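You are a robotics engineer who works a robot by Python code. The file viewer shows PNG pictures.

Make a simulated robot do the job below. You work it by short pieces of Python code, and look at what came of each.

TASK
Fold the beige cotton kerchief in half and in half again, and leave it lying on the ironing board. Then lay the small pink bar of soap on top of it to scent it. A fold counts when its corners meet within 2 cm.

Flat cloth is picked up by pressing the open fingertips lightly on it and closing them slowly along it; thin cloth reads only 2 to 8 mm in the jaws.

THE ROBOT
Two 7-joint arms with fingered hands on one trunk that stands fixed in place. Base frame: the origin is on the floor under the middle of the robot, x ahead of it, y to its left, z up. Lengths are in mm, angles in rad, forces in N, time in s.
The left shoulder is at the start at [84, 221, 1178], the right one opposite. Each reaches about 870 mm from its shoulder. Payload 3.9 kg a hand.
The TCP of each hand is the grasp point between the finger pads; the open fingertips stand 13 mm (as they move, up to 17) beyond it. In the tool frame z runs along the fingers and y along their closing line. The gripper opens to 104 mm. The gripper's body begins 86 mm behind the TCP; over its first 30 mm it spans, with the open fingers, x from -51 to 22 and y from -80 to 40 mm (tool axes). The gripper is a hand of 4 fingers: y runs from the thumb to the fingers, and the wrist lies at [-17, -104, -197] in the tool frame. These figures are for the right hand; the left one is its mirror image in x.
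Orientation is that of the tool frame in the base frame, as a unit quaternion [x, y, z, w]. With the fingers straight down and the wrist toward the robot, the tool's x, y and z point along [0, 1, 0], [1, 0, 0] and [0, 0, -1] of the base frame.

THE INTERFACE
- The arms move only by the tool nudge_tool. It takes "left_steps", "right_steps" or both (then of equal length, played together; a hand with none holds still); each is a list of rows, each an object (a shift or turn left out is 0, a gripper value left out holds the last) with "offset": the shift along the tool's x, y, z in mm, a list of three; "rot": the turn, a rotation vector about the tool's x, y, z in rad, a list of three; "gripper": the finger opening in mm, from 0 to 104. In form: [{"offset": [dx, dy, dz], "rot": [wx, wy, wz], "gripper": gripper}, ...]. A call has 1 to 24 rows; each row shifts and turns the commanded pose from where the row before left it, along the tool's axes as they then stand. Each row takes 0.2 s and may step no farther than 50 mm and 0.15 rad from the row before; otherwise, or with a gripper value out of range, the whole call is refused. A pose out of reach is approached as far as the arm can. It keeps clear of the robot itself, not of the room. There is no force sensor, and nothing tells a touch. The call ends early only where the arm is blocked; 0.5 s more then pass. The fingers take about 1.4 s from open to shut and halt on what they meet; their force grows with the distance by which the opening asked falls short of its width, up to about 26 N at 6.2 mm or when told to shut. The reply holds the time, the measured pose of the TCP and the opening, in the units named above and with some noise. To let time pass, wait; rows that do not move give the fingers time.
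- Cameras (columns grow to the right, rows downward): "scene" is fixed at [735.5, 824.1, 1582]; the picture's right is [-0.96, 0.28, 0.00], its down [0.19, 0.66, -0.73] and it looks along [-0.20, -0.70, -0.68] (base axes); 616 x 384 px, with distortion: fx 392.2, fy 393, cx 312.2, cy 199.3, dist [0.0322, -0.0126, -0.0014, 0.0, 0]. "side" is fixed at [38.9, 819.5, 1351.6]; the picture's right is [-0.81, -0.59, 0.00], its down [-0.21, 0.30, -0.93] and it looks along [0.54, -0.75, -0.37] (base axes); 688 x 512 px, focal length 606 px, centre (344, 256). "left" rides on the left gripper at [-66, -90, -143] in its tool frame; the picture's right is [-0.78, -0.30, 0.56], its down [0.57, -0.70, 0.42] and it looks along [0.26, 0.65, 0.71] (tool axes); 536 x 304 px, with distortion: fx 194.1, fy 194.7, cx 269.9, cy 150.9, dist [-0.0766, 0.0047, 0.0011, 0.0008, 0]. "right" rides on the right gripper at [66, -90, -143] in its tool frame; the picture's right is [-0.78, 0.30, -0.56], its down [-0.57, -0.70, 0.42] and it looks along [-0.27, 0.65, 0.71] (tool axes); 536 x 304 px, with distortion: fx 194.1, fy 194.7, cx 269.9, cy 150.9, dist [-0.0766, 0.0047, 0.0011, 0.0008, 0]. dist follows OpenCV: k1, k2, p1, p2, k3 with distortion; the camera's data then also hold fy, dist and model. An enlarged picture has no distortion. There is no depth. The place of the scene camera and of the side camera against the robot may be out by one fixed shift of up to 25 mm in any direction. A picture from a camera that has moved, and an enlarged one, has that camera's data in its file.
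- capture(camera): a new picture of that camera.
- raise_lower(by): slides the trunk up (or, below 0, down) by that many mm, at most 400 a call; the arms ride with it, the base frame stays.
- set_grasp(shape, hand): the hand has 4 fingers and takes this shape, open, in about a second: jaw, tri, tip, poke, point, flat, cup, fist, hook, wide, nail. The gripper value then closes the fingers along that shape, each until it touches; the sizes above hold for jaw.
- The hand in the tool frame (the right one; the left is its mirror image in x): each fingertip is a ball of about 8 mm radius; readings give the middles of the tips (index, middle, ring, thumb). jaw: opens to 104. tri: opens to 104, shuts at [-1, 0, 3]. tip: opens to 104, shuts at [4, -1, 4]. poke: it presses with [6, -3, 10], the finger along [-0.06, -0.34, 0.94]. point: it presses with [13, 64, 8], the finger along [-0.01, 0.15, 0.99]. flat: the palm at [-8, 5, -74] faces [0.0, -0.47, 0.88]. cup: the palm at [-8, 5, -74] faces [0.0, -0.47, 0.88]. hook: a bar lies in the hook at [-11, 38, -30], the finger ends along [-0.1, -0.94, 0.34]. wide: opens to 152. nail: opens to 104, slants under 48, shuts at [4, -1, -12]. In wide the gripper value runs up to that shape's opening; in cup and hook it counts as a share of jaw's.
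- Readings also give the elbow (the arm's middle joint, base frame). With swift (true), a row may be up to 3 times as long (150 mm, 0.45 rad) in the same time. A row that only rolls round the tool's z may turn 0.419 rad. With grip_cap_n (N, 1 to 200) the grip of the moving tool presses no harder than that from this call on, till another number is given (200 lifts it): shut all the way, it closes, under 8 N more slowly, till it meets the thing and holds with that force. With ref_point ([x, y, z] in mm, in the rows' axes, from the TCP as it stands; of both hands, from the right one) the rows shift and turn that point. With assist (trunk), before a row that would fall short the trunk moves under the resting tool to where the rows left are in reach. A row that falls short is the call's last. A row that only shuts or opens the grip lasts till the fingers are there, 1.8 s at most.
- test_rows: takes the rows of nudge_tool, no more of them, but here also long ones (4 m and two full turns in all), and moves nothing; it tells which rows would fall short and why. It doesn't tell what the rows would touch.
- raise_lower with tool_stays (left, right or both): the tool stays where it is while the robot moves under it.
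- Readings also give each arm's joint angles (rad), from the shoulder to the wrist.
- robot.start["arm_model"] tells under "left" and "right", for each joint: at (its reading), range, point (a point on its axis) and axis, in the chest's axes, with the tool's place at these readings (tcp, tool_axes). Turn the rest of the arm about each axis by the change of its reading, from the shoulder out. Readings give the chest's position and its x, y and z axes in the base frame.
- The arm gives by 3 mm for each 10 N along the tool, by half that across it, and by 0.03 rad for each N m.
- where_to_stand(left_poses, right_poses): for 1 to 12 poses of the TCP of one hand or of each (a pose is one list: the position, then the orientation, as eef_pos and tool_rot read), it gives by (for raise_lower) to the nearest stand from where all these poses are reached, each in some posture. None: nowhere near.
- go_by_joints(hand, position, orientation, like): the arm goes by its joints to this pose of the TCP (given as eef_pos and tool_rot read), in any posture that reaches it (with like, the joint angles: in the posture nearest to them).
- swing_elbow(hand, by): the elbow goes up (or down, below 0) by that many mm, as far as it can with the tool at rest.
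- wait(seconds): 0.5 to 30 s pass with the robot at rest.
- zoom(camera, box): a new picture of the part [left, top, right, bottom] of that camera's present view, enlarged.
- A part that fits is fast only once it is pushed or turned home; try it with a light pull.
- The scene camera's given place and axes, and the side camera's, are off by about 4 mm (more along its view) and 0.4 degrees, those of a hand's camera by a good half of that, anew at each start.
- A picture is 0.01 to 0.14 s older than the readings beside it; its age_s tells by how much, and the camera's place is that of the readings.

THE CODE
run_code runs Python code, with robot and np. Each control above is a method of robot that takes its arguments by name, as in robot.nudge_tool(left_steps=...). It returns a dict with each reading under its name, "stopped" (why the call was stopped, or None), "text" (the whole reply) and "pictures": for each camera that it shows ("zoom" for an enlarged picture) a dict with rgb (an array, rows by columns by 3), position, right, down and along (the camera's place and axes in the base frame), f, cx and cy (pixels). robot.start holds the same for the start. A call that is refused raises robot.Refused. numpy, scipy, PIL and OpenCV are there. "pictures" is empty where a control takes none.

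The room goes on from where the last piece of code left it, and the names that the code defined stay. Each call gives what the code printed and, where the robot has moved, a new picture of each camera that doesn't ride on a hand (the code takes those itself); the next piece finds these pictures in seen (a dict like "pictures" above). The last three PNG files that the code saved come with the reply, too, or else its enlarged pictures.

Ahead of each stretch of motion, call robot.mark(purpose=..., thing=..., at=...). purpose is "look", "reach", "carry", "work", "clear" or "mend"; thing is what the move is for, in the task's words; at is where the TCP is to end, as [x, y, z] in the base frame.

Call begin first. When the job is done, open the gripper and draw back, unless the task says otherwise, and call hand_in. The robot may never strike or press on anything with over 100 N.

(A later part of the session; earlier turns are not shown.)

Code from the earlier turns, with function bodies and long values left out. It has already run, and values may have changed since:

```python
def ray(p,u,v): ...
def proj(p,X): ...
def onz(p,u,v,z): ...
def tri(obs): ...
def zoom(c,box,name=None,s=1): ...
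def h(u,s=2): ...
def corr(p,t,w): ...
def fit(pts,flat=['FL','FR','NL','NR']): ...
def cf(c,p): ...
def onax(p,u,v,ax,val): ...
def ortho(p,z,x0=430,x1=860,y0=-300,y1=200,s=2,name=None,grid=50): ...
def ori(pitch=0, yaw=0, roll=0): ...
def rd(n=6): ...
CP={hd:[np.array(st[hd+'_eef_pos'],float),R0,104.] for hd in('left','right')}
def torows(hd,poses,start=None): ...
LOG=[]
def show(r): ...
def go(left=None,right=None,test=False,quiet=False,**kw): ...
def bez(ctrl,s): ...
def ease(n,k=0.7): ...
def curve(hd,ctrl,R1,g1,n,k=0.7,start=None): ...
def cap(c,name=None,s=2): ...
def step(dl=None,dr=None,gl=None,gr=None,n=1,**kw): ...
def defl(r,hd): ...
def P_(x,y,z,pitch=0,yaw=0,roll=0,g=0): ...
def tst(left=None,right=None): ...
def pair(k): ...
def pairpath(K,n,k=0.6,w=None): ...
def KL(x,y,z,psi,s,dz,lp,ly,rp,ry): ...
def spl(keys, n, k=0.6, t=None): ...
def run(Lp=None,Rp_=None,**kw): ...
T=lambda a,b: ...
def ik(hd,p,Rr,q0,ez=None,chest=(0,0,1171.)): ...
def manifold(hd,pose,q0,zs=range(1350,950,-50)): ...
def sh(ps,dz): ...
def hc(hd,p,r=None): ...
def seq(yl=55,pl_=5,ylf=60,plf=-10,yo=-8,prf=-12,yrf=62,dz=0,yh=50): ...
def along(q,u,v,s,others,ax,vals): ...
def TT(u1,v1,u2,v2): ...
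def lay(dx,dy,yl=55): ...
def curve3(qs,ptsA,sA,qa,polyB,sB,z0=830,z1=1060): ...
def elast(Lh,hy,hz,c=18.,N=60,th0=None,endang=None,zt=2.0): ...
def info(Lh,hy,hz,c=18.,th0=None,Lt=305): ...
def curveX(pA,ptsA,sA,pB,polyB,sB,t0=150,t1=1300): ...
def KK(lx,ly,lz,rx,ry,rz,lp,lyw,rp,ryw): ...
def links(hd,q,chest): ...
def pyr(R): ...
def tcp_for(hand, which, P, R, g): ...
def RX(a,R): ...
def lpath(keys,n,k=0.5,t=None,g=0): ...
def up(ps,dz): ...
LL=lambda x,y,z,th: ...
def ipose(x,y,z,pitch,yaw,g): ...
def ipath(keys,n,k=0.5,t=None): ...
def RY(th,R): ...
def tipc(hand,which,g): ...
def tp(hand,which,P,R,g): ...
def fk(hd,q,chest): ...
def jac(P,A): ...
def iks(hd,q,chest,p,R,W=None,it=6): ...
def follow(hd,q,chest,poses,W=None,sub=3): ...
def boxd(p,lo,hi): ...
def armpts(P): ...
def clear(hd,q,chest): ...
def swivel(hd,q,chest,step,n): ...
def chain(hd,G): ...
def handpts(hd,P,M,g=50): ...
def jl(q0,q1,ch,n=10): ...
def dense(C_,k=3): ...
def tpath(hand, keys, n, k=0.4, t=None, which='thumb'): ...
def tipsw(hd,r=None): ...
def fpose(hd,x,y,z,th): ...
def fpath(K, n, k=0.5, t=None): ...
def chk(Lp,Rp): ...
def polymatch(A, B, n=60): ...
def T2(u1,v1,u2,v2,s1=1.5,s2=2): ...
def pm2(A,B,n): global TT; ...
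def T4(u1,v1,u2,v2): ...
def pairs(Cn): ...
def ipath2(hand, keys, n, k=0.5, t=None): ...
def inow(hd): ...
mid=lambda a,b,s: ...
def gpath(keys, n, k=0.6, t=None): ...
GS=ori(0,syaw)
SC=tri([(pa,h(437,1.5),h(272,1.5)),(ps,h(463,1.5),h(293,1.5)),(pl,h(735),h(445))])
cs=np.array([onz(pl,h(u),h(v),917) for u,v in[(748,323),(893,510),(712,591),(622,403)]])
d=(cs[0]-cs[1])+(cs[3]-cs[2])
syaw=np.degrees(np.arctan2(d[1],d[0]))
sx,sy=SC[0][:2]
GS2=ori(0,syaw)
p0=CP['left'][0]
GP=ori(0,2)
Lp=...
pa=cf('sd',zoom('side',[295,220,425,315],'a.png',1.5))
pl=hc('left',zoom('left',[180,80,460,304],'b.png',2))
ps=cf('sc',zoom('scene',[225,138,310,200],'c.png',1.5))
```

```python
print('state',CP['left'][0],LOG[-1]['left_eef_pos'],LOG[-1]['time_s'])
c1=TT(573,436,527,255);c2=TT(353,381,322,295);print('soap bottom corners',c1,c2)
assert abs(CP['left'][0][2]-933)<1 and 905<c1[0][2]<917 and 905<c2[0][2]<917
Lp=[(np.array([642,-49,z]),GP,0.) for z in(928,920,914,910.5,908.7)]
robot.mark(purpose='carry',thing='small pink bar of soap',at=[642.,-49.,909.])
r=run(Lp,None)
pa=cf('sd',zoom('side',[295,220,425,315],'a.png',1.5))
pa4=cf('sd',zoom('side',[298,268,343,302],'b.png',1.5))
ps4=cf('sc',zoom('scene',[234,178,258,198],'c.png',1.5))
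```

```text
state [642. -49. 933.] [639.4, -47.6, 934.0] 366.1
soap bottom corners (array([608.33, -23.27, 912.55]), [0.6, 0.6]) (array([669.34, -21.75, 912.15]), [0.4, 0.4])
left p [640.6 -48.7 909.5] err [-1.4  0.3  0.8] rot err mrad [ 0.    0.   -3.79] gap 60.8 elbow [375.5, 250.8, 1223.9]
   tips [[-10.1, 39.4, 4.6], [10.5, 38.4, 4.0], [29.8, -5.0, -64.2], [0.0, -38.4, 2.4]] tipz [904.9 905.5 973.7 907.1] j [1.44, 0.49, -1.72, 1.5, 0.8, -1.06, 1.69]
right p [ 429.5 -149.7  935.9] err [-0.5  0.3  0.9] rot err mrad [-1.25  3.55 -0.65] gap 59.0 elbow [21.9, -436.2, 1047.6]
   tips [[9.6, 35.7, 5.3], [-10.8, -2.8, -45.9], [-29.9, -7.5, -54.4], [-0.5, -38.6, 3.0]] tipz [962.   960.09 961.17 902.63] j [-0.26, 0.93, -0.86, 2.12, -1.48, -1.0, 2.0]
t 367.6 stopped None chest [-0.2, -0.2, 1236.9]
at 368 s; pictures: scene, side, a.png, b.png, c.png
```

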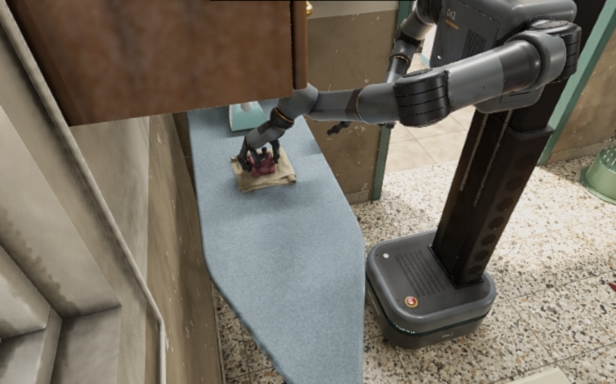

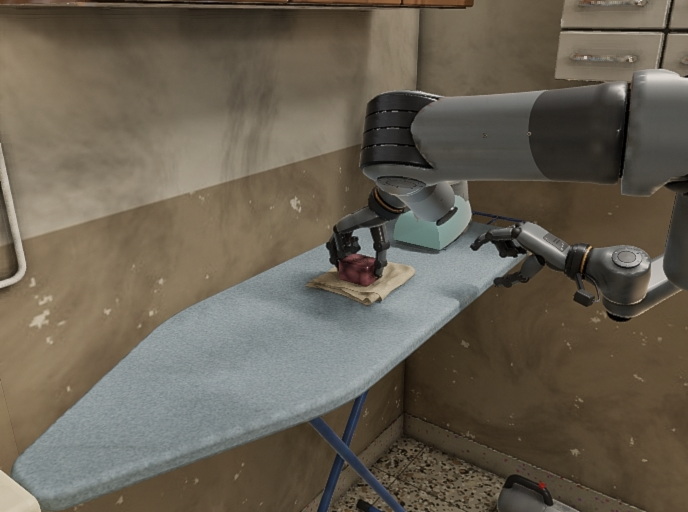

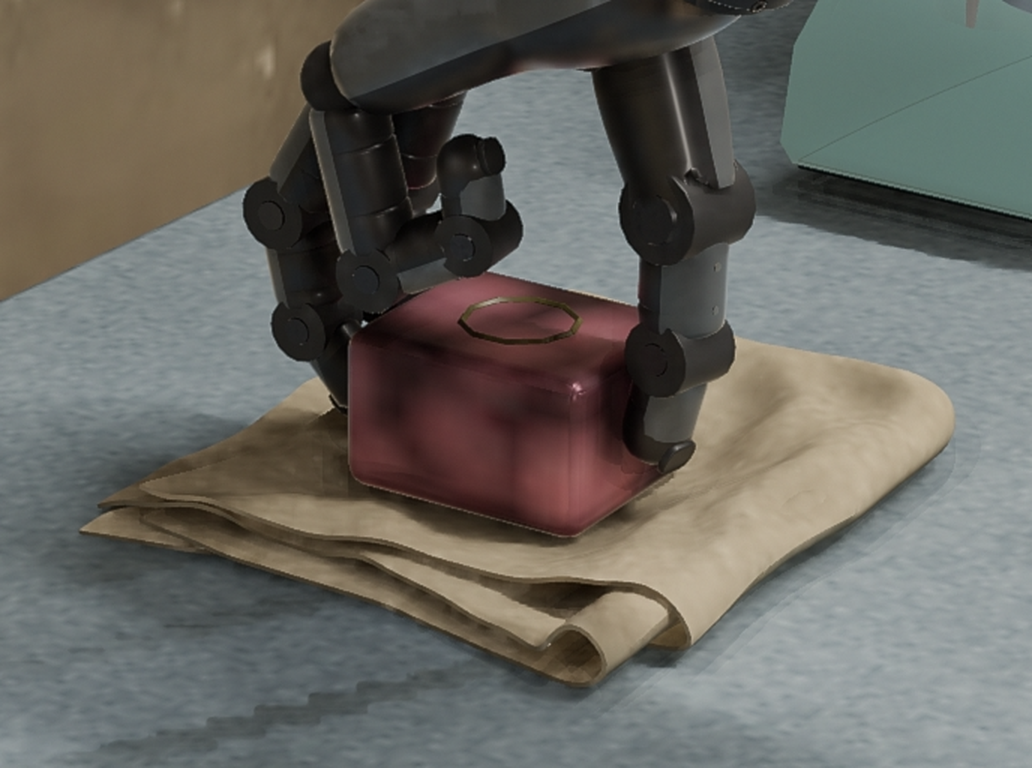

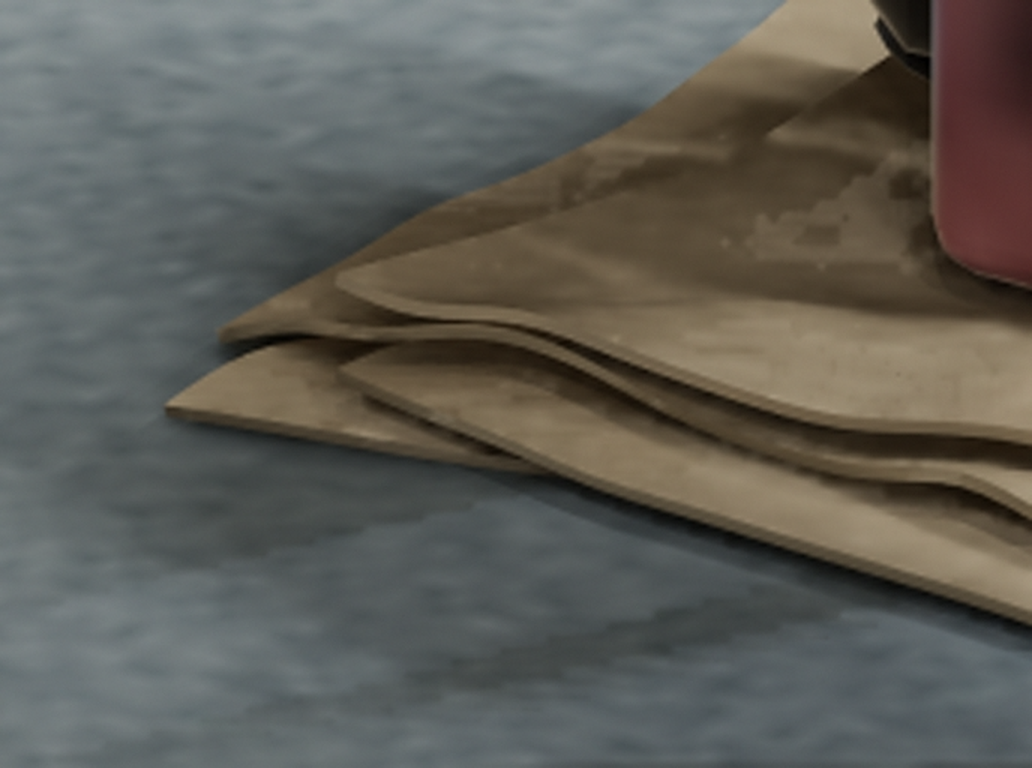

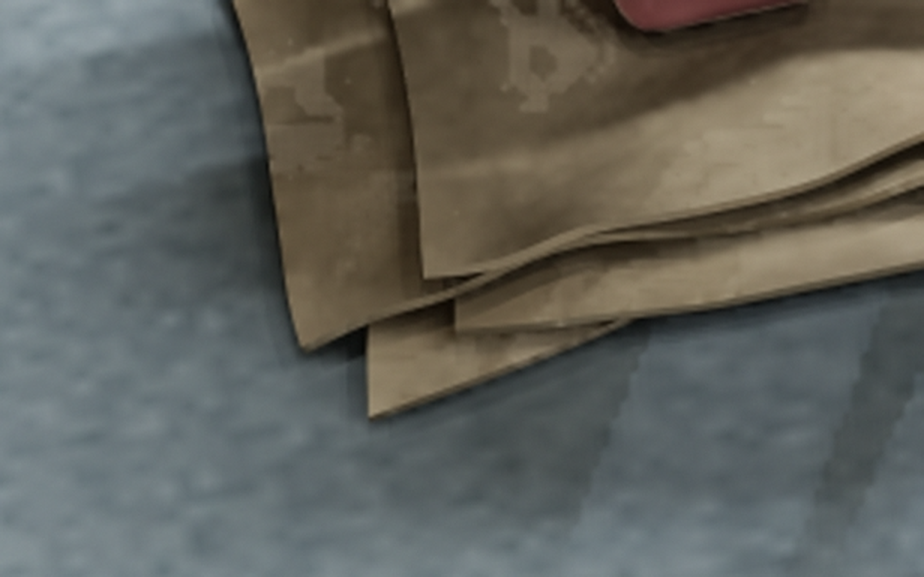

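```python
import inspect
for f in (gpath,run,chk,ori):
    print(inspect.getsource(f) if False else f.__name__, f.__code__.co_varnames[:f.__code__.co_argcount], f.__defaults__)
print(CP['left'][0],CP['left'][2])
print(tipsw('left'))
z1=zoom('scene',[225,138,310,200],'s1.png',2)
z2=zoom('side',[295,220,425,315],'s2.png',1.5)
```

```text
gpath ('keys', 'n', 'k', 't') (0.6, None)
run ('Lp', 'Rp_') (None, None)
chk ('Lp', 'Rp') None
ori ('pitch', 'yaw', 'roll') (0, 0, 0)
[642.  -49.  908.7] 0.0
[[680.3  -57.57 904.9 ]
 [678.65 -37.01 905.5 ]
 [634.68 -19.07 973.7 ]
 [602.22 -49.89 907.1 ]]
at 368 s; pictures: s1.png, s2.png
```

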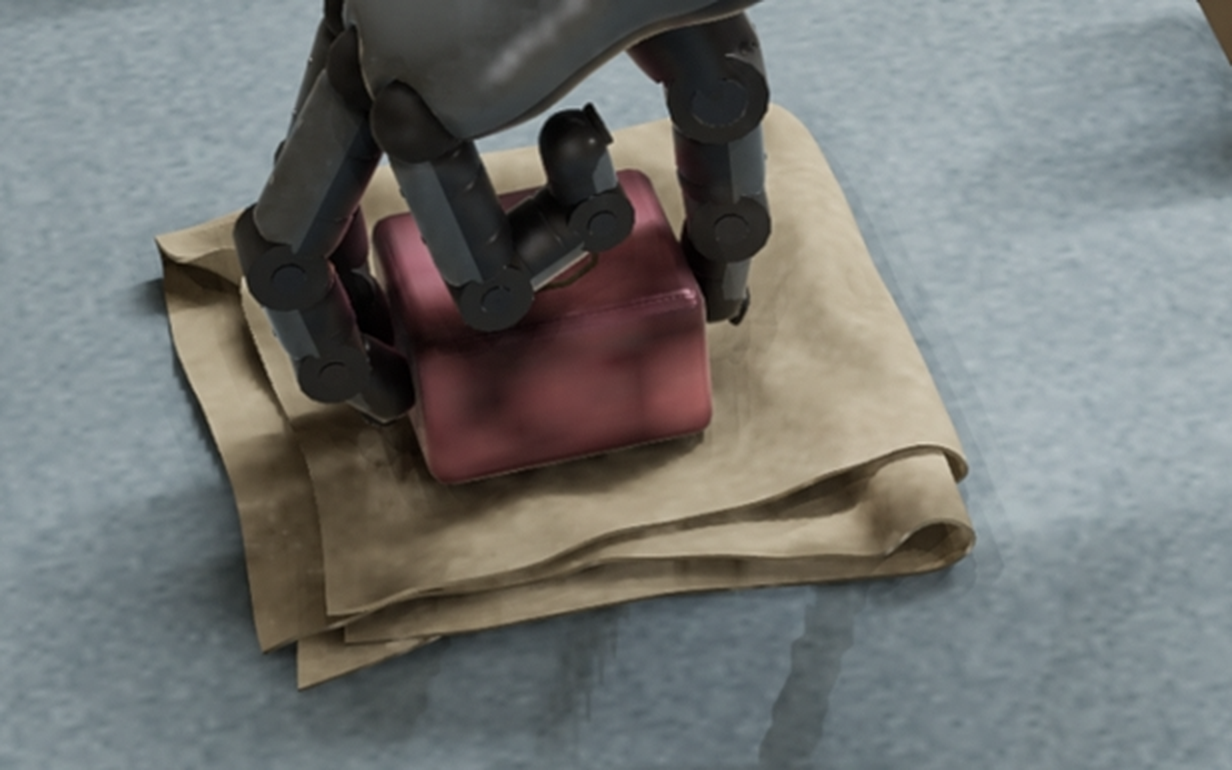

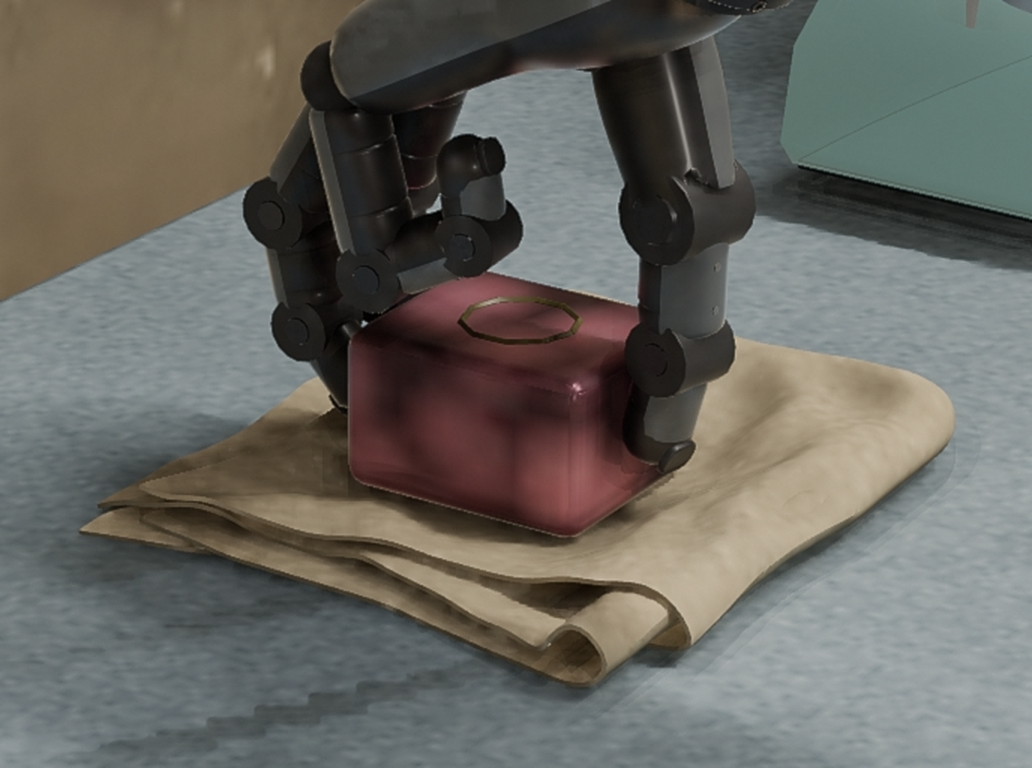

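```python
robot.mark(purpose='clear',thing='small pink bar of soap',at=[520,170,1000])
P0=CP['left'][0].copy(); R0=CP['left'][1]
Lp=[(P0+np.array([0,0,-0.7]),R0,0.0),(P0+np.array([0,0,-0.7]),R0,86.0)]
r=run(Lp,None)
print(tipsw('left'))
z1=zoom('scene',[225,138,310,200],'s1.png',2)
z2=zoom('side',[295,220,425,315],'s2.png',1.5)
```

```text
left p [640.8 -48.8 909.4] err [-1.2  0.2  1.4] rot err mrad [-1.39 -1.44 -3.79] gap 88.4 elbow [375.5, 250.8, 1223.9]
   tips [[-10.9, 51.4, 4.0], [11.7, 51.0, 4.3], [29.1, -6.5, -54.7], [0.5, -52.2, 3.0]] tipz [905.49 905.15 964.05 906.33] j [1.44, 0.49, -1.72, 1.5, 0.8, -1.06, 1.69]
right p [ 429.3 -149.7  935.9] err [-0.7  0.3  0.9] rot err mrad [-1.25  3.55 -0.65] gap 59.0 elbow [21.9, -436.2, 1047.6]
   tips [[9.6, 35.7, 5.3], [-10.8, -2.8, -45.9], [-29.9, -7.5, -54.4], [-0.5, -38.6, 3.0]] tipz [962.   960.09 961.17 902.63] j [-0.26, 0.93, -0.86, 2.12, -1.48, -1.0, 2.0]
t 369.3 stopped None chest [-0.4, -0.2, 1236.9]
[[692.52 -58.1  905.49]
 [691.42 -35.53 905.15]
 [633.32 -19.84 964.05]
 [588.61 -49.93 906.33]]
at 369 s; pictures: scene, side, s1.png, s2.png
```

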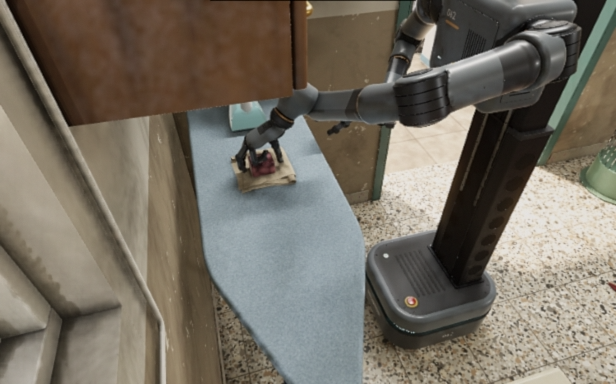

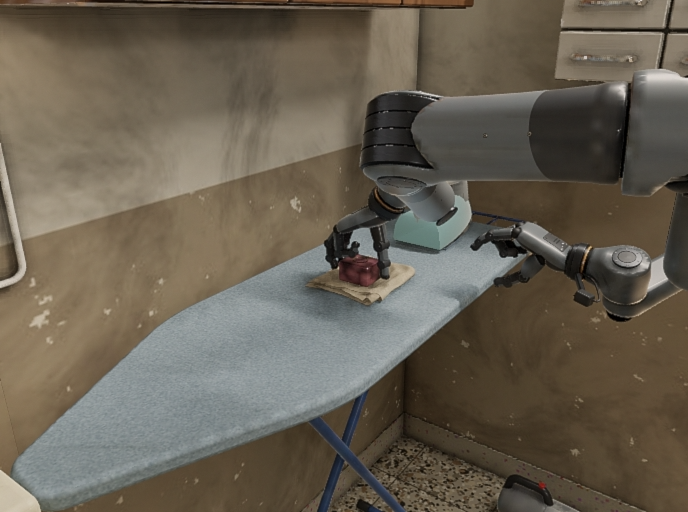

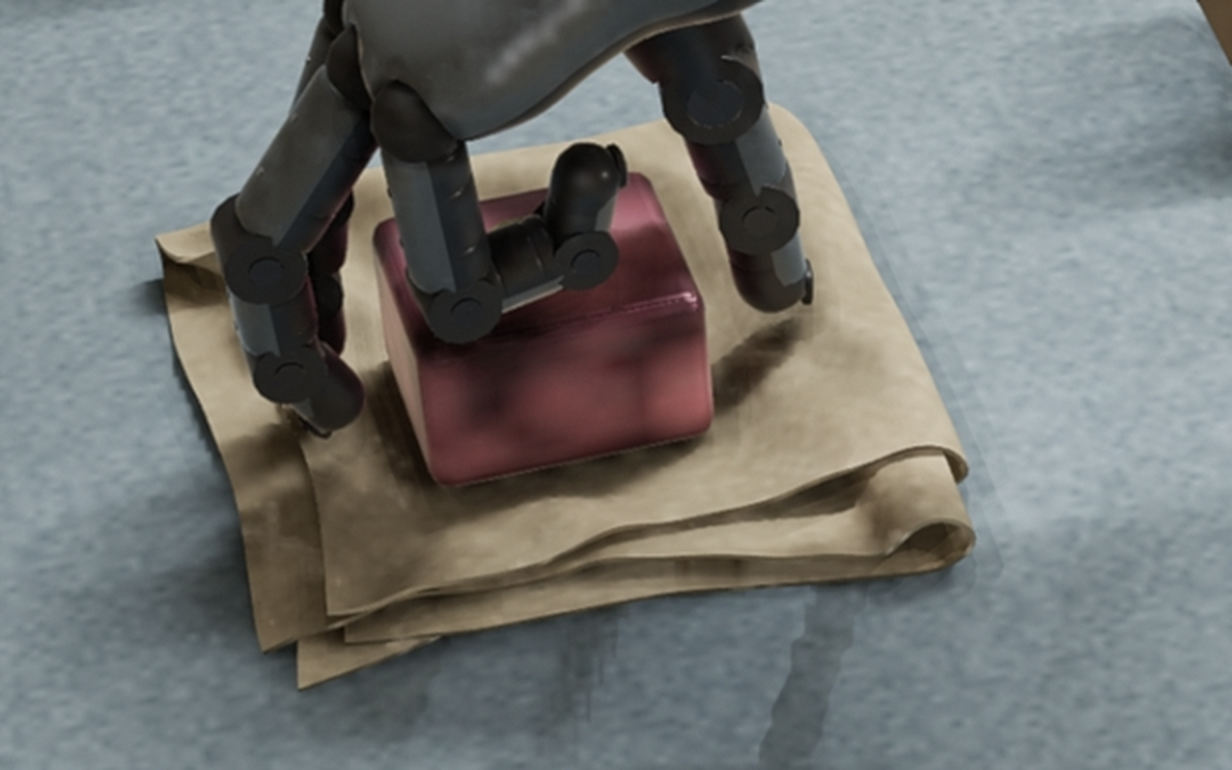

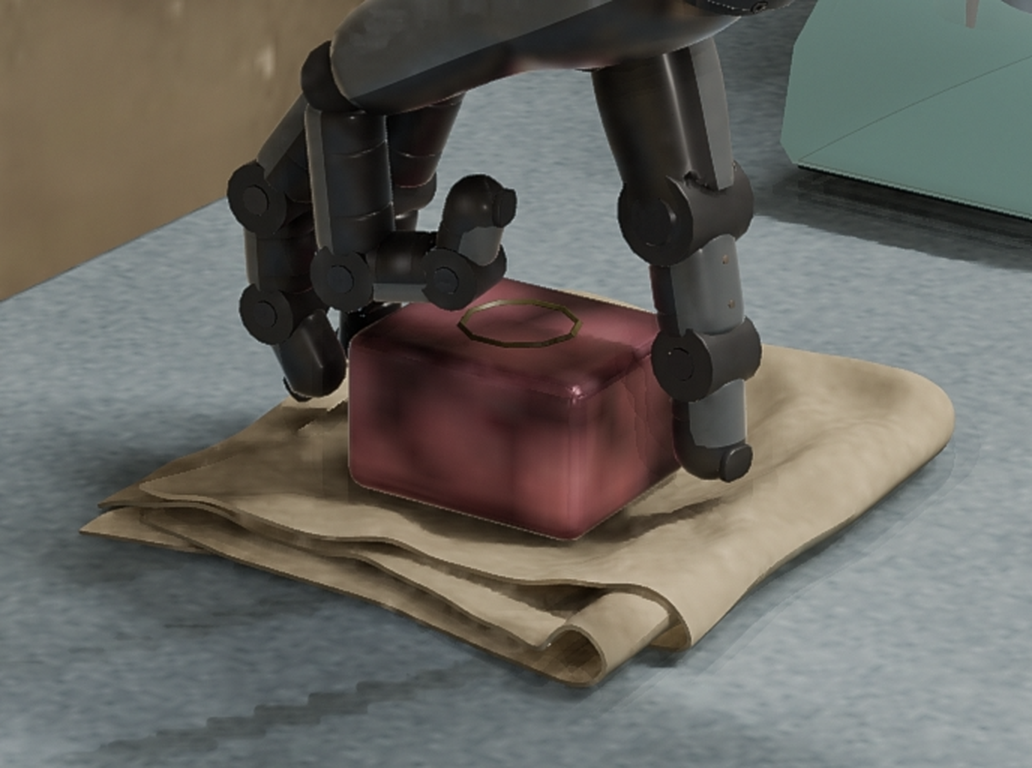

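```python
P0=CP['left'][0].copy(); R0=CP['left'][1]
L1=[(P0+np.array([0,0,dz]),R0,86.0) for dz in (8,22,42)]
L2=gpath([(P0+np.array([0,0,42.]),R0,86.0),(P0+np.array([-8,10,75.]),R0,92.0),(np.array([570,60,1005.]),ori(12,0),104.),(np.array([500,180,1010.]),ori(25,0),104.)],9)
Lp=L1+list(L2)
for p,R,g in Lp: print(np.round(p,1),round(g,1))
print(chk(Lp,None))
```

```text
[642. -49. 916.] 86.0
[642. -49. 930.] 86.0
[642. -49. 950.] 86.0
[638.3 -44.6 971.3] 89.5
[629.5 -32.8 987.3] 93.8
[611.4  -5.7 996.4] 98.7
[ 586.7   33.1 1002.6] 98.7
[ 563.3   71.  1005.8] 104.0
[ 542.3  105.9 1007.9] 104.0
[ 523.9  137.5 1009.3] 104.0
[ 509.4  163.1 1009.9] 104.0
[ 500.  180. 1010.] 104.0
left {'cup': 484, 'cab': 182, 'brd': 188, 'cam': 178} lim 0.01 E [200.0, 485.0, 1286.0] [ 1.27  1.55 -1.89  2.5  -0.16 -1.14  2.02]
None
at 369 s; pictures: none, as the robot has not moved
```

```python
def plan(endp,endR,midp=(585,30,995)):
    L2=gpath([(P0+np.array([0,0,42.]),R0,86.0),(P0+np.array([-8,8,70.]),R0,92.0),(np.array(midp,float),mid(R0,endR,0.4),104.),(np.array(endp,float),endR,104.)],9)
    return L1+list(L2)
for e,Rr in [((500,150,990),ori(45,0)),((520,170,980),ori(40,0)),((500,150,990),ori(45,-20)),((540,160,990),ori(30,0)),((520,120,990),ori(45,-15)),((480,150,980),ori(55,0))]:
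    print(e); 
    try: chk(plan(e,Rr),None)
    except Exception as ex: print('ERR',ex)
```

```text
(500, 150, 990)
left {'cup': 484, 'cab': 191, 'brd': 188, 'cam': 178} lim 0.19 E [261.0, 452.0, 1240.0] [ 1.22  1.25 -2.09  2.32 -0.62 -1.51  2.28]
(520, 170, 980)
left {'cup': 484, 'cab': 190, 'brd': 187, 'cam': 174} lim 0.2 E [244.0, 465.0, 1250.0] [ 1.21  1.33 -2.03  2.3  -0.55 -1.34  2.27]
(500, 150, 990)
left {'cup': 484, 'cab': 191, 'brd': 188, 'cam': 178} lim 0.24 E [192.0, 491.0, 1254.0] [ 1.03  1.52 -1.86  2.24 -1.02 -0.94  2.43]
(540, 160, 990)
left {'cup': 484, 'cab': 188, 'brd': 188, 'cam': 178} lim 0.19 E [245.0, 463.0, 1266.0] [ 1.27  1.36 -1.92  2.33 -0.24 -1.19  2.12]
(520, 120, 990)
left {'cup': 484, 'cab': 188, 'brd': 183, 'cam': 178} lim 0.27 E [238.0, 468.0, 1238.0] [ 1.12  1.34 -1.92  2.23 -0.8  -1.12  2.3 ]
(480, 150, 980)
left {'cup': 484, 'cab': 190, 'brd': 184, 'cam': 172} lim 0.24 E [278.0, 437.0, 1214.0] [ 1.17  1.13 -2.19  2.23 -0.81 -1.72  2.36]
at 369 s; pictures: none, as the robot has not moved
```

```python
robot.mark(purpose='clear',thing='small pink bar of soap',at=[520,120,990])
Lp=plan((520,120,990),ori(45,-15))
r=run(Lp,None)
z1=zoom('scene',[225,138,310,200],'s1.png',2)
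z2=zoom('side',[295,220,425,315],'s2.png',1.5)
```

```text
left p [518.9 120.5 991.6] err [-1.1  0.5  1.6] rot err mrad [-3.99  3.89 -0.49] gap 96.4 elbow [238.2, 467.5, 1241.7]
   tips [[-11.7, 55.5, 3.3], [11.0, 60.3, 4.5], [30.0, -6.0, -53.7], [0.3, -59.4, 1.2]] tipz [1028.71 1030.57 1024.56  948.89] j [1.15, 1.35, -1.94, 2.24, -0.79, -1.12, 2.3]
right p [ 429.2 -149.5  936.1] err [-0.8  0.5  1.1] rot err mrad [-1.25  3.55 -0.65] gap 59.0 elbow [21.4, -439.3, 1043.7]
   tips [[9.6, 35.7, 5.3], [-10.8, -2.8, -45.9], [-29.9, -7.5, -54.4], [-0.5, -38.6, 3.0]] tipz [962.2  960.29 961.37 902.83] j [-0.26, 0.93, -0.86, 2.14, -1.48, -1.0, 1.99]
t 372.2 stopped None chest [0.0, 0.1, 1233.6]
at 373 s; pictures: scene, side, s1.png, s2.png
```

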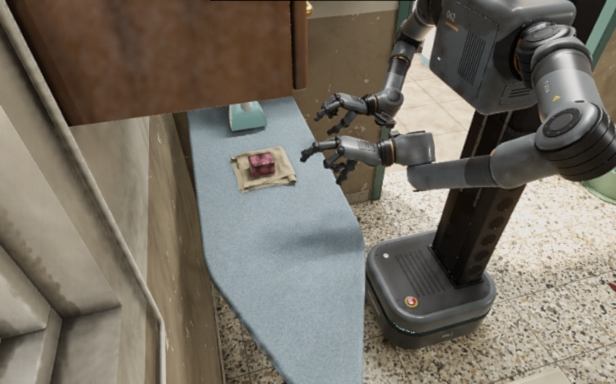

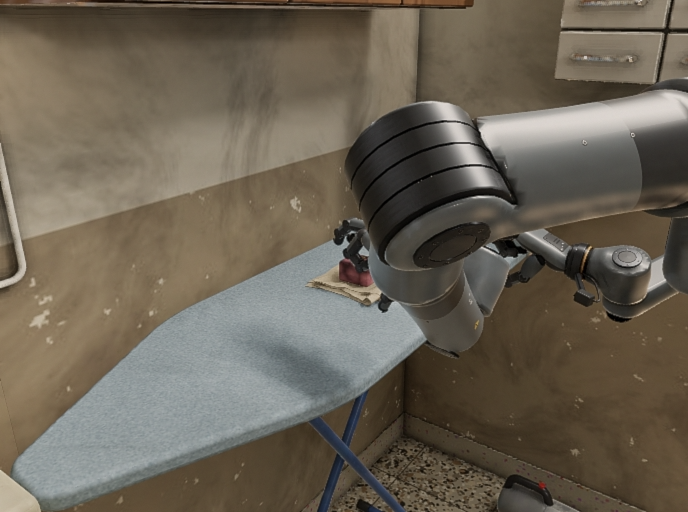

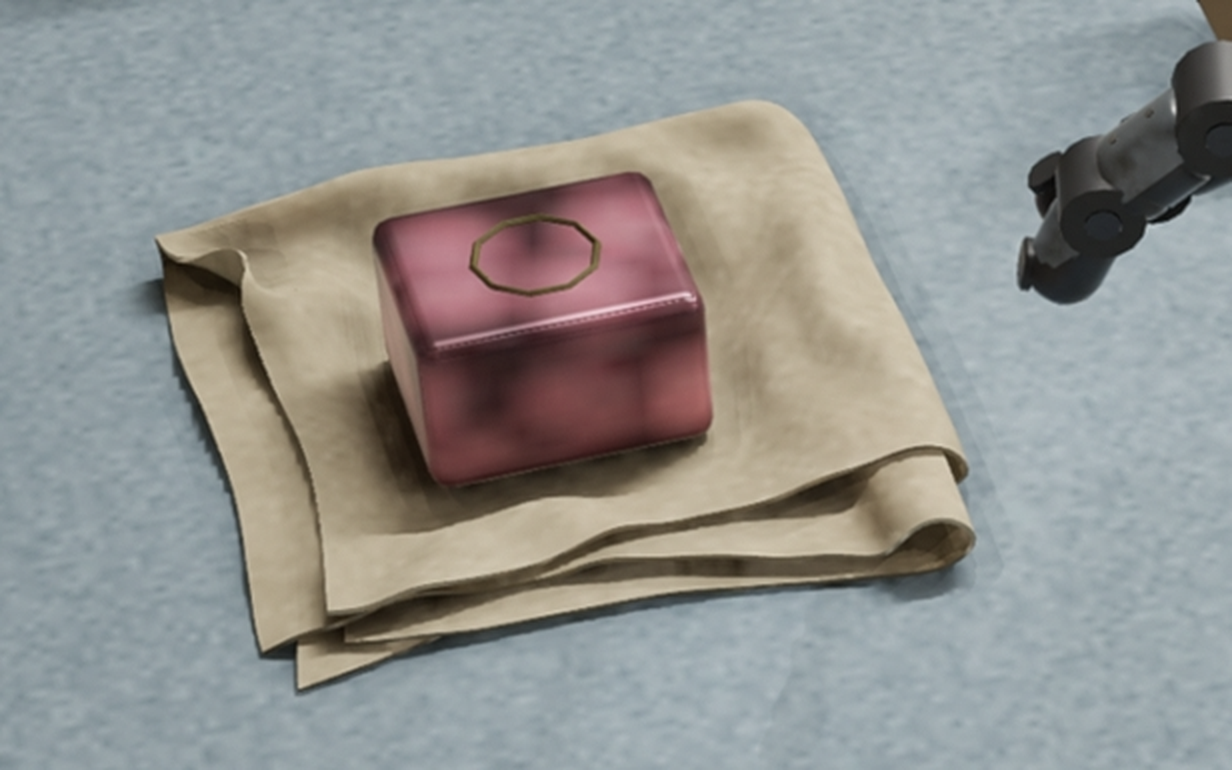

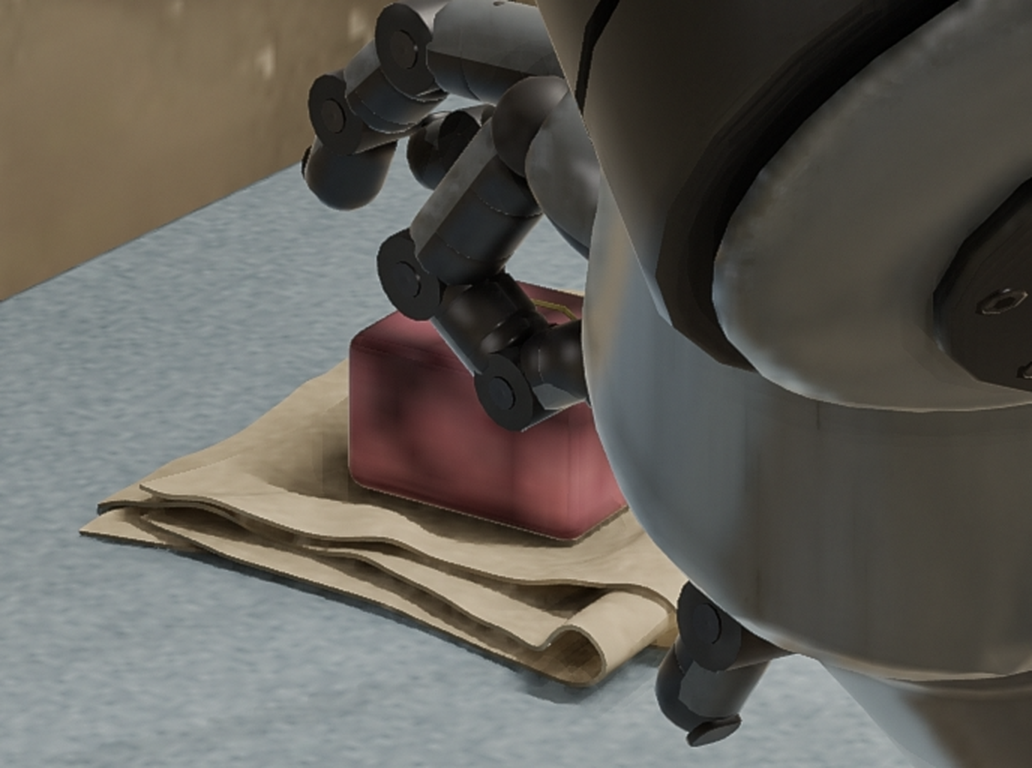

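```python
pa4=cf('sd',zoom('side',[298,268,343,302],'a.png',1.5))
ps4=cf('sc',zoom('scene',[234,178,258,198],'b.png',1.5))
pairs({'Bf':T4(165,414,368,422),'Tf':T4(338,376,455,332),'Tn':T4(219,336,298,349),'Bn':T4(336,282,420,275)})
```

```text
Bf [710.   31.5 881.6] [0.5, 0.5]
Tf [698.4  23.1 885. ] [0.4, 0.4]
Tn [715.7  17.3 882. ] [0.5, 0.5]
Bn [701.1  19.8 891.6] [0.5, 0.5]
{'Bf-Tf': 14.7, 'Bf-Tn': 15.2, 'Bf-Bn': 17.7, 'Tf-Tn': 18.5, 'Tf-Bn': 7.8, 'Tn-Bn': 17.7}
at 375 s; pictures: a.png, b.png
```

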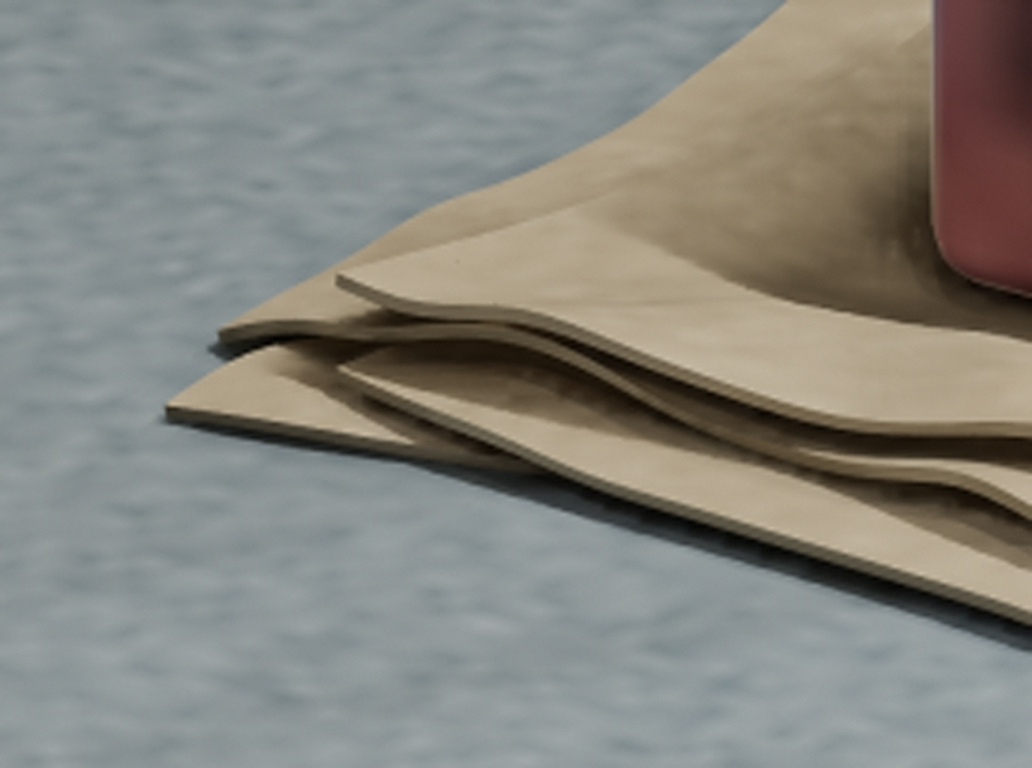

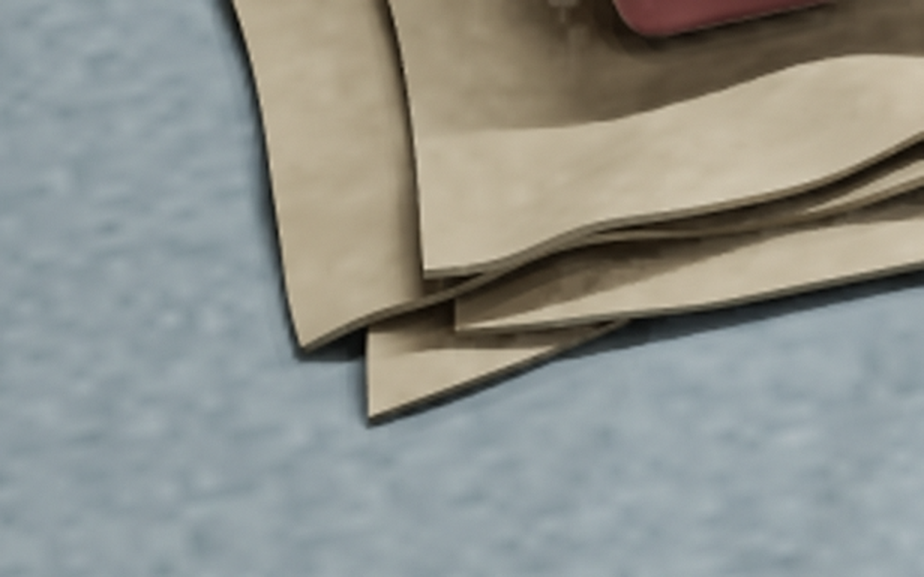

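```python
pairs({'Bf':T4(166,414,369,422),'Tf':T4(338,372,455,331),'Tn':T4(219,336,299,349),'Bn':T4(336,280,423,274)})
from PIL import Image
for c in ('left','right'):
    p=robot.capture(camera=c)['pictures'][c]
    Image.fromarray(p['rgb']).resize((1072,608),Image.LANCZOS).save(c+'.png')
zz=zoom('scene',[226,148,254,172],'c.png',1.5)
```

```text
Bf [709.9  31.5 881.6] [0.5, 0.5]
Tf [698.4  23.2 885.4] [0.5, 0.5]
Tn [715.6  17.5 882.1] [0.5, 0.5]
Bn [700.7  20.2 892. ] [0.5, 0.5]
{'Bf-Tf': 14.7, 'Bf-Tn': 15.1, 'Bf-Bn': 17.8, 'Tf-Tn': 18.5, 'Tf-Bn': 7.6, 'Tn-Bn': 18.1}
at 378 s; pictures: left.png, right.png, c.png
```

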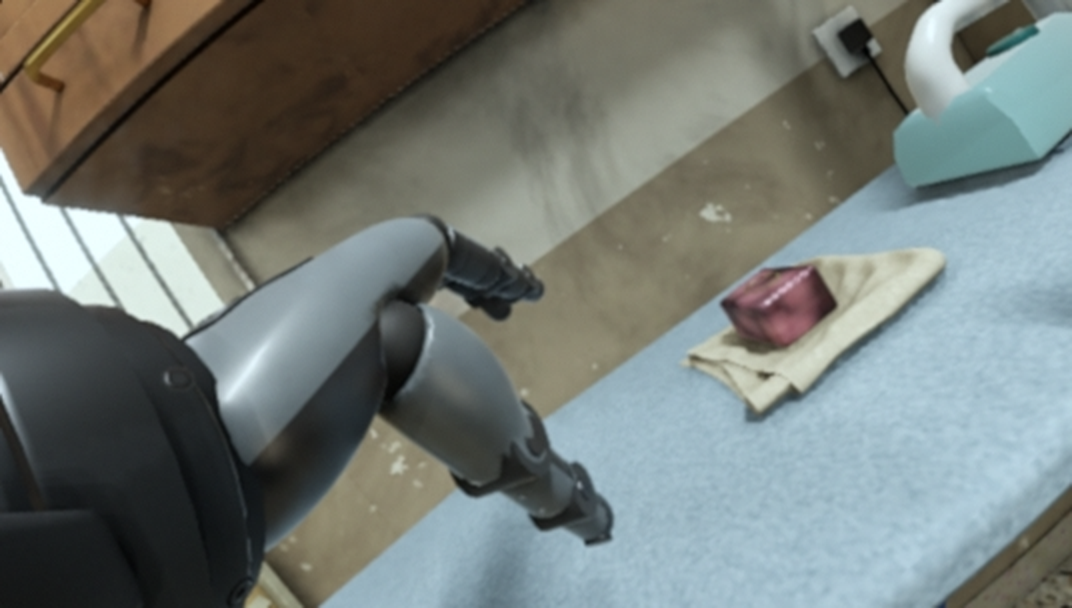

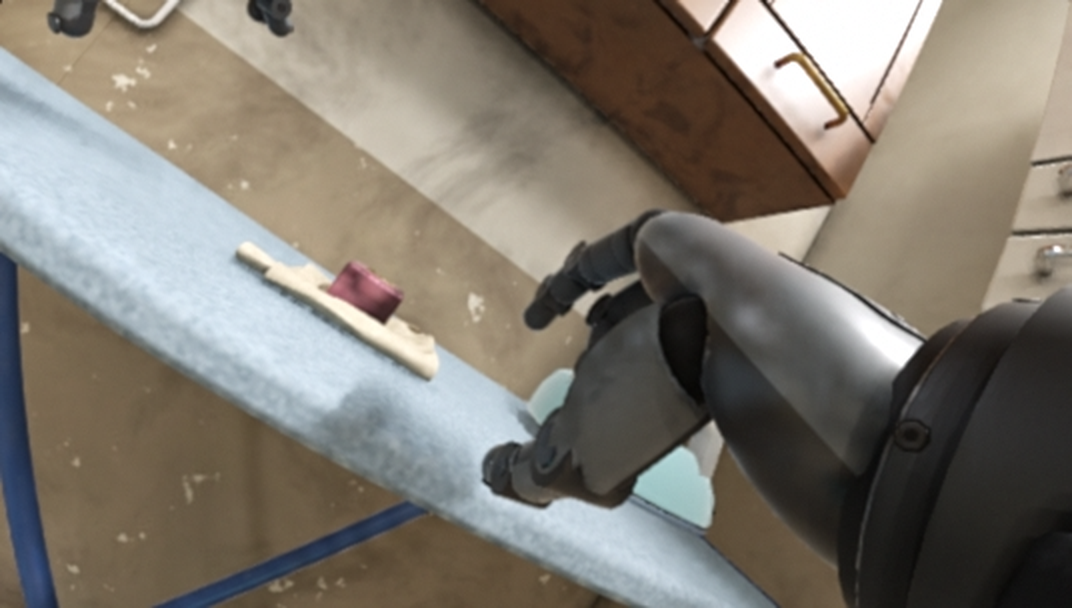

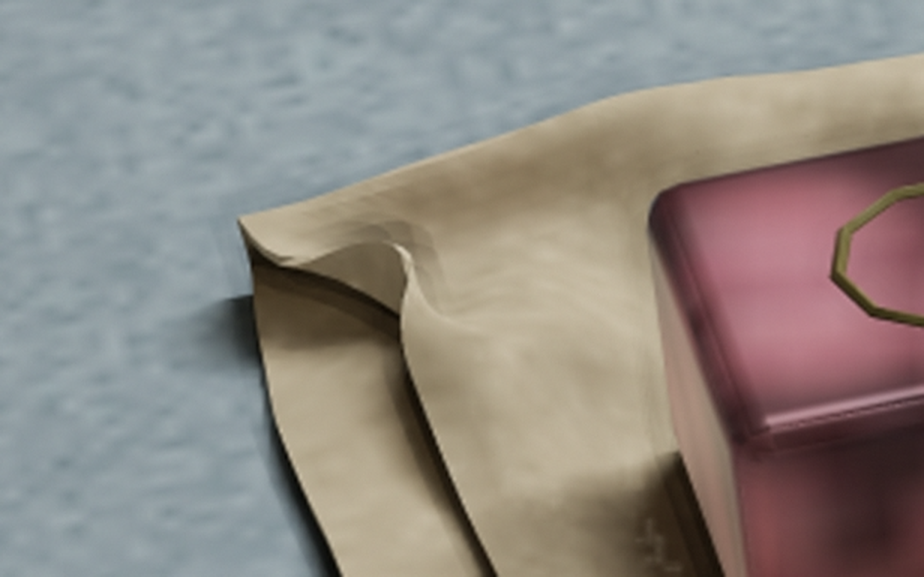

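```python
import time
for k in ('Ff','Bf','Bn','Tf','Tn','Cn','F0','F1','F2','F3','F4'):
    try: print(k,np.round(np.array(globals()[k],float),1).tolist())
    except Exception as ex: print(k,'?',type(globals()[k]))
zs_=cf('sc',zoom('scene',[225,138,310,200],'s1.png',2))
def tr(l):
    Q=np.array([onz(zs_,u/2,v/2,z) for u,v,z in l]); 
    d=np.r_[0,np.cumsum(np.linalg.norm(np.diff(Q,axis=0),axis=1))]
    for q,s in zip(Q,d): print('  ',np.round(q,1),round(s,1))
    return Q
print('top'); Qt=tr([(157,237,893),(172,254,892),(188,259,892),(210,253,895),(235,249,898),(244,256,898),(245,275,894),(243,300,890),(255,340,888),(280,395,888),(300,445,889),(315,500,891),(322,550,890),(328,612,892)])
print('second'); Qs=tr([(157,237,893),(163,262,890),(168,315,888),(180,365,884),(205,420,882),(230,480,882),(243,560,882),(260,652,882)])
```

```text
Ff ? <class 'tuple'>
Bf ? <class 'tuple'>
Bn ? <class 'tuple'>
Tf ? <class 'tuple'>
Tn ? <class 'tuple'>
Cn ? <class 'dict'>
F0 [426.1, -10.5, 880.9, 0.0, 419.6, -106.3, 882.6, 0.0]
F1 [459.0, -3.0, 936.0, 30.0, 453.0, -111.0, 936.0, 36.0]
F2 [640.0, 9.0, 946.0, 80.0, 628.0, -97.0, 948.0, 86.0]
F3 [674.0, 9.5, 920.0, 82.0, 661.0, -97.0, 925.0, 88.0]
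F4 [687.0, 11.5, 901.0, 84.0, 672.0, -95.5, 908.0, 90.0]
top
   [ 717.8 -120.4  893. ] 0.0
   [ 715.3 -114.3  892. ] 6.7
   [ 712.  -111.3  892. ] 11.1
   [ 706.9 -108.1  895. ] 17.8
   [ 701.4 -103.9  898. ] 25.4
   [ 699.8 -100.7  898. ] 29.0
   [700.4 -98.9 894. ] 33.4
   [701.9 -95.  890. ] 39.2
   [701.3 -82.  888. ] 52.3
   [698.9 -60.5 888. ] 74.0
   [697.4 -40.3 889. ] 94.2
   [697.4 -18.  891. ] 116.6
   [698.5  -2.  890. ] 132.7
   [700.6  20.9 892. ] 155.8
second
   [ 717.8 -120.4  893. ] 0.0
   [ 717.6 -114.5  890. ] 6.6
   [719.1 -96.9 888. ] 24.4
   [718.9 -82.9 884. ] 39.0
   [716.1 -63.9 882. ] 58.2
   [713.8 -41.2 882. ] 81.1
   [715.  -13.1 882. ] 109.2
   [716.  18. 882.] 140.4
at 380 s; pictures: s1.png
```

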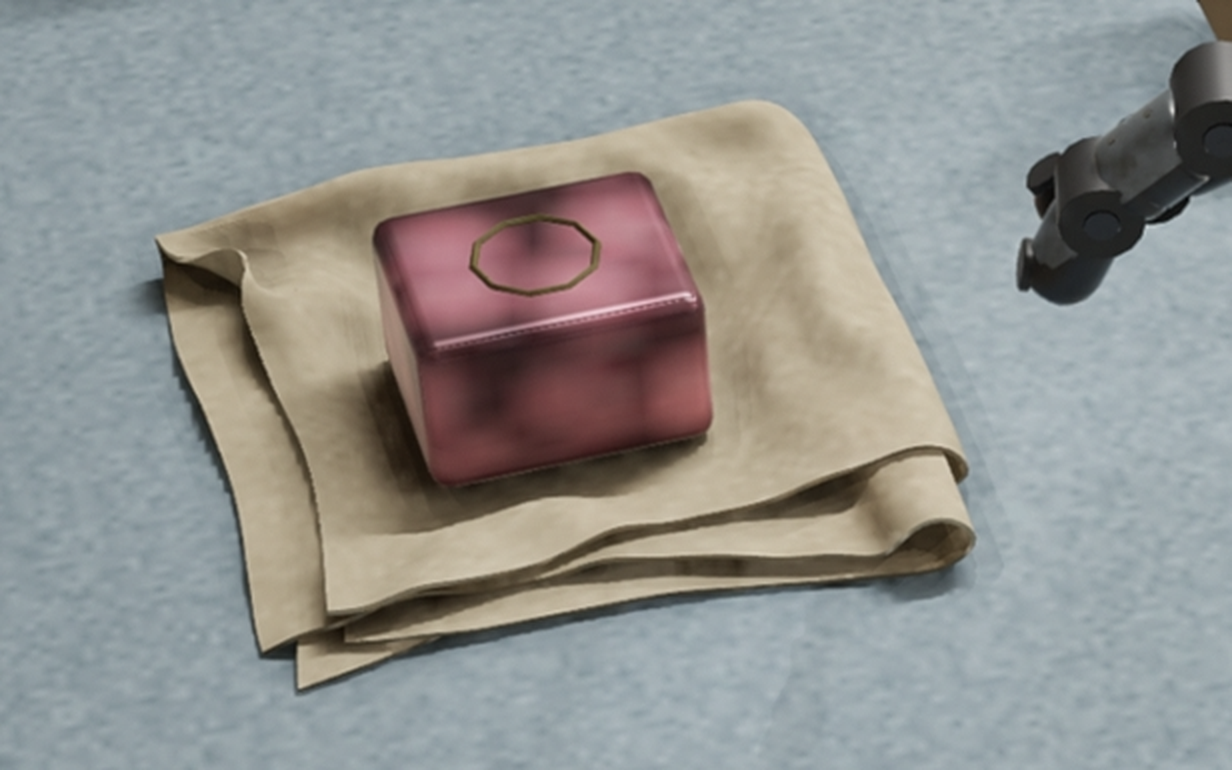

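```python
for k in ('Ff','Bf','Bn','Tf','Tn','Cn','ET','EB'):
    print(k,globals()[k])
import os,glob
print(sorted([(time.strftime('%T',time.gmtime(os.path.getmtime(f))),f) for f in glob.glob('*.png')])[-60:])
```

```text
Ff (array([ 698.2 , -112.6 ,  898.03]), [0.0, 0.0])
Bf (array([709.28,  31.16, 882.02]), [0.2, 0.2])
Bn (array([411.76,   8.42, 892.94]), [0.5, 0.5])
Tf (array([697.13,  24.11, 889.44]), [0.0, 0.0])
Tn (array([402.76,   6.87, 895.67]), [0.6, 0.6])
Cn {'Bf': (array([709.74,  31.69, 882.03]), [0.6, 0.6]), 'Tn': (array([714.15,  25.48, 885.19]), [0.7, 0.7]), 'Bn': (array([703.32,  25.34, 891.31]), [0.7, 0.7])}
ET [[608.18  15.4  873.6    1.2 ]
 [604.54  20.34 876.85   0.9 ]
 [600.93  25.23 880.07   0.5 ]
 [597.36  30.08 883.27   0.2 ]
 [593.42  32.94 884.91   0.1 ]
 [589.09  33.85 885.05   0.  ]
 [584.55  33.76 884.48   0.  ]
 [580.01  33.69 883.94   0.  ]
 [575.45  33.65 883.58   0.1 ]
 [570.91  33.35 883.45   0.  ]
 [566.68  34.25 884.88   0.1 ]
 [563.55  33.39 887.93   0.  ]
 [564.09  32.08 891.66   0.1 ]
 [567.48  29.52 892.77   0.2 ]
 [572.78  33.3  896.57   0.1 ]
 [576.68  31.4  893.96   0.  ]
 [580.24  29.68 890.49   0.1 ]
 [585.04  31.69 891.7    0.2 ]
 [589.7   32.76 893.22   0.2 ]
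 [593.77  30.66 892.6    0.1 ]
 [597.65  27.59 891.22   0.  ]
 [601.57  24.54 889.8    0.  ]
 [605.7   22.52 889.15   0.  ]
 [609.83  20.5  888.56   0.  ]
 [613.97  18.49 887.97   0.  ]
 [618.29  17.53 888.2    0.  ]
 [622.62  16.61 888.43   0.  ]
 [626.96  15.74 888.61   0.  ]
 [631.32  15.01 888.72   0.  ]
 [635.83  15.38 889.62   0.  ]
 [640.34  15.8  890.51   0.  ]
 [644.7   15.2  890.61   0.  ]
 [649.05  14.62 890.73   0.1 ]
 [653.21  12.89 890.31   0.4 ]
 [657.34  10.96 890.09   0.5 ]
 [661.59  10.07 890.77   0.5 ]
 [665.63  10.01 892.94   0.2 ]
 [669.82  12.84 898.09   0.  ]
 [673.56  15.46 903.74   0.1 ]
 [676.97  15.21 906.77   0.6 ]]
EB [[560.56  10.53 886.04   0.  ]
 [556.98   8.04 886.29   0.1 ]
 [558.04   7.4  890.56   0.1 ]
 [562.12   8.74 894.65   0.4 ]
 [567.12  12.27 898.39   0.2 ]
 [571.4   12.76 898.55   0.1 ]
 [575.39  12.08 897.93   0.1 ]
 [579.37  11.57 897.3    0.  ]
 [583.62  12.3  897.49   0.  ]
 [587.59  11.83 896.89   0.1 ]
 [591.82  12.71 897.09   0.  ]
 [596.04  13.61 897.12   0.1 ]
 [599.99  13.29 896.38   0.  ]
 [603.96  13.   895.64   0.1 ]
 [608.17  13.94 895.69   0.1 ]
 [612.14  13.66 895.07   0.  ]
 [616.11  13.4  894.48   0.1 ]
 [620.32  14.42 894.69   0.1 ]
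 [624.29  14.22 894.12   0.  ]
 [628.41  15.53 894.33   0.  ]
 [632.53  16.87 894.56   0.1 ]
 [636.64  18.23 894.8    0.1 ]
 [640.68  19.73 894.84   0.1 ]
 [644.67  21.38 894.83   0.1 ]
 [648.64  23.05 894.83   0.1 ]
 [652.64  24.66 894.86   0.1 ]
 [656.64  26.25 894.85   0.  ]
 [660.63  27.85 894.87   0.1 ]
 [664.46  28.15 894.16   0.1 ]
 [668.61  31.   895.46   0.  ]
 [672.68  33.97 897.26   0.2 ]
 [676.42  32.4  896.55   0.3 ]
 [679.94  28.25 893.86   0.6 ]
 [683.45  23.93 891.28   0.7 ]
 [686.94  19.42 888.84   0.6 ]
 [690.26  21.27 892.91   0.  ]]
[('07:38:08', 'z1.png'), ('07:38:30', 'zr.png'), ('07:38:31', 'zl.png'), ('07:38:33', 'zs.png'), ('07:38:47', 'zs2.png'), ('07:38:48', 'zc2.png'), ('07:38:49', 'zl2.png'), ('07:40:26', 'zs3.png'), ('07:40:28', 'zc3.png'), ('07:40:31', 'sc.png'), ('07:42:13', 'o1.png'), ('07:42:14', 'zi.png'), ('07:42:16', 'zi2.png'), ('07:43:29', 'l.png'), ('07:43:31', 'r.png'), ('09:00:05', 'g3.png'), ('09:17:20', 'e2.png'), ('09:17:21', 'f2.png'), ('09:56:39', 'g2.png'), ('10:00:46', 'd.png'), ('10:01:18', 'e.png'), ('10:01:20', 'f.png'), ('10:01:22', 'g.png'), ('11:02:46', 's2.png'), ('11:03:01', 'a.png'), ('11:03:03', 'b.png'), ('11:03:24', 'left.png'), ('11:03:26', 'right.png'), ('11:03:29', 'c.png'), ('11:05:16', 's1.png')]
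at 380 s; pictures: none, as the robot has not moved
```

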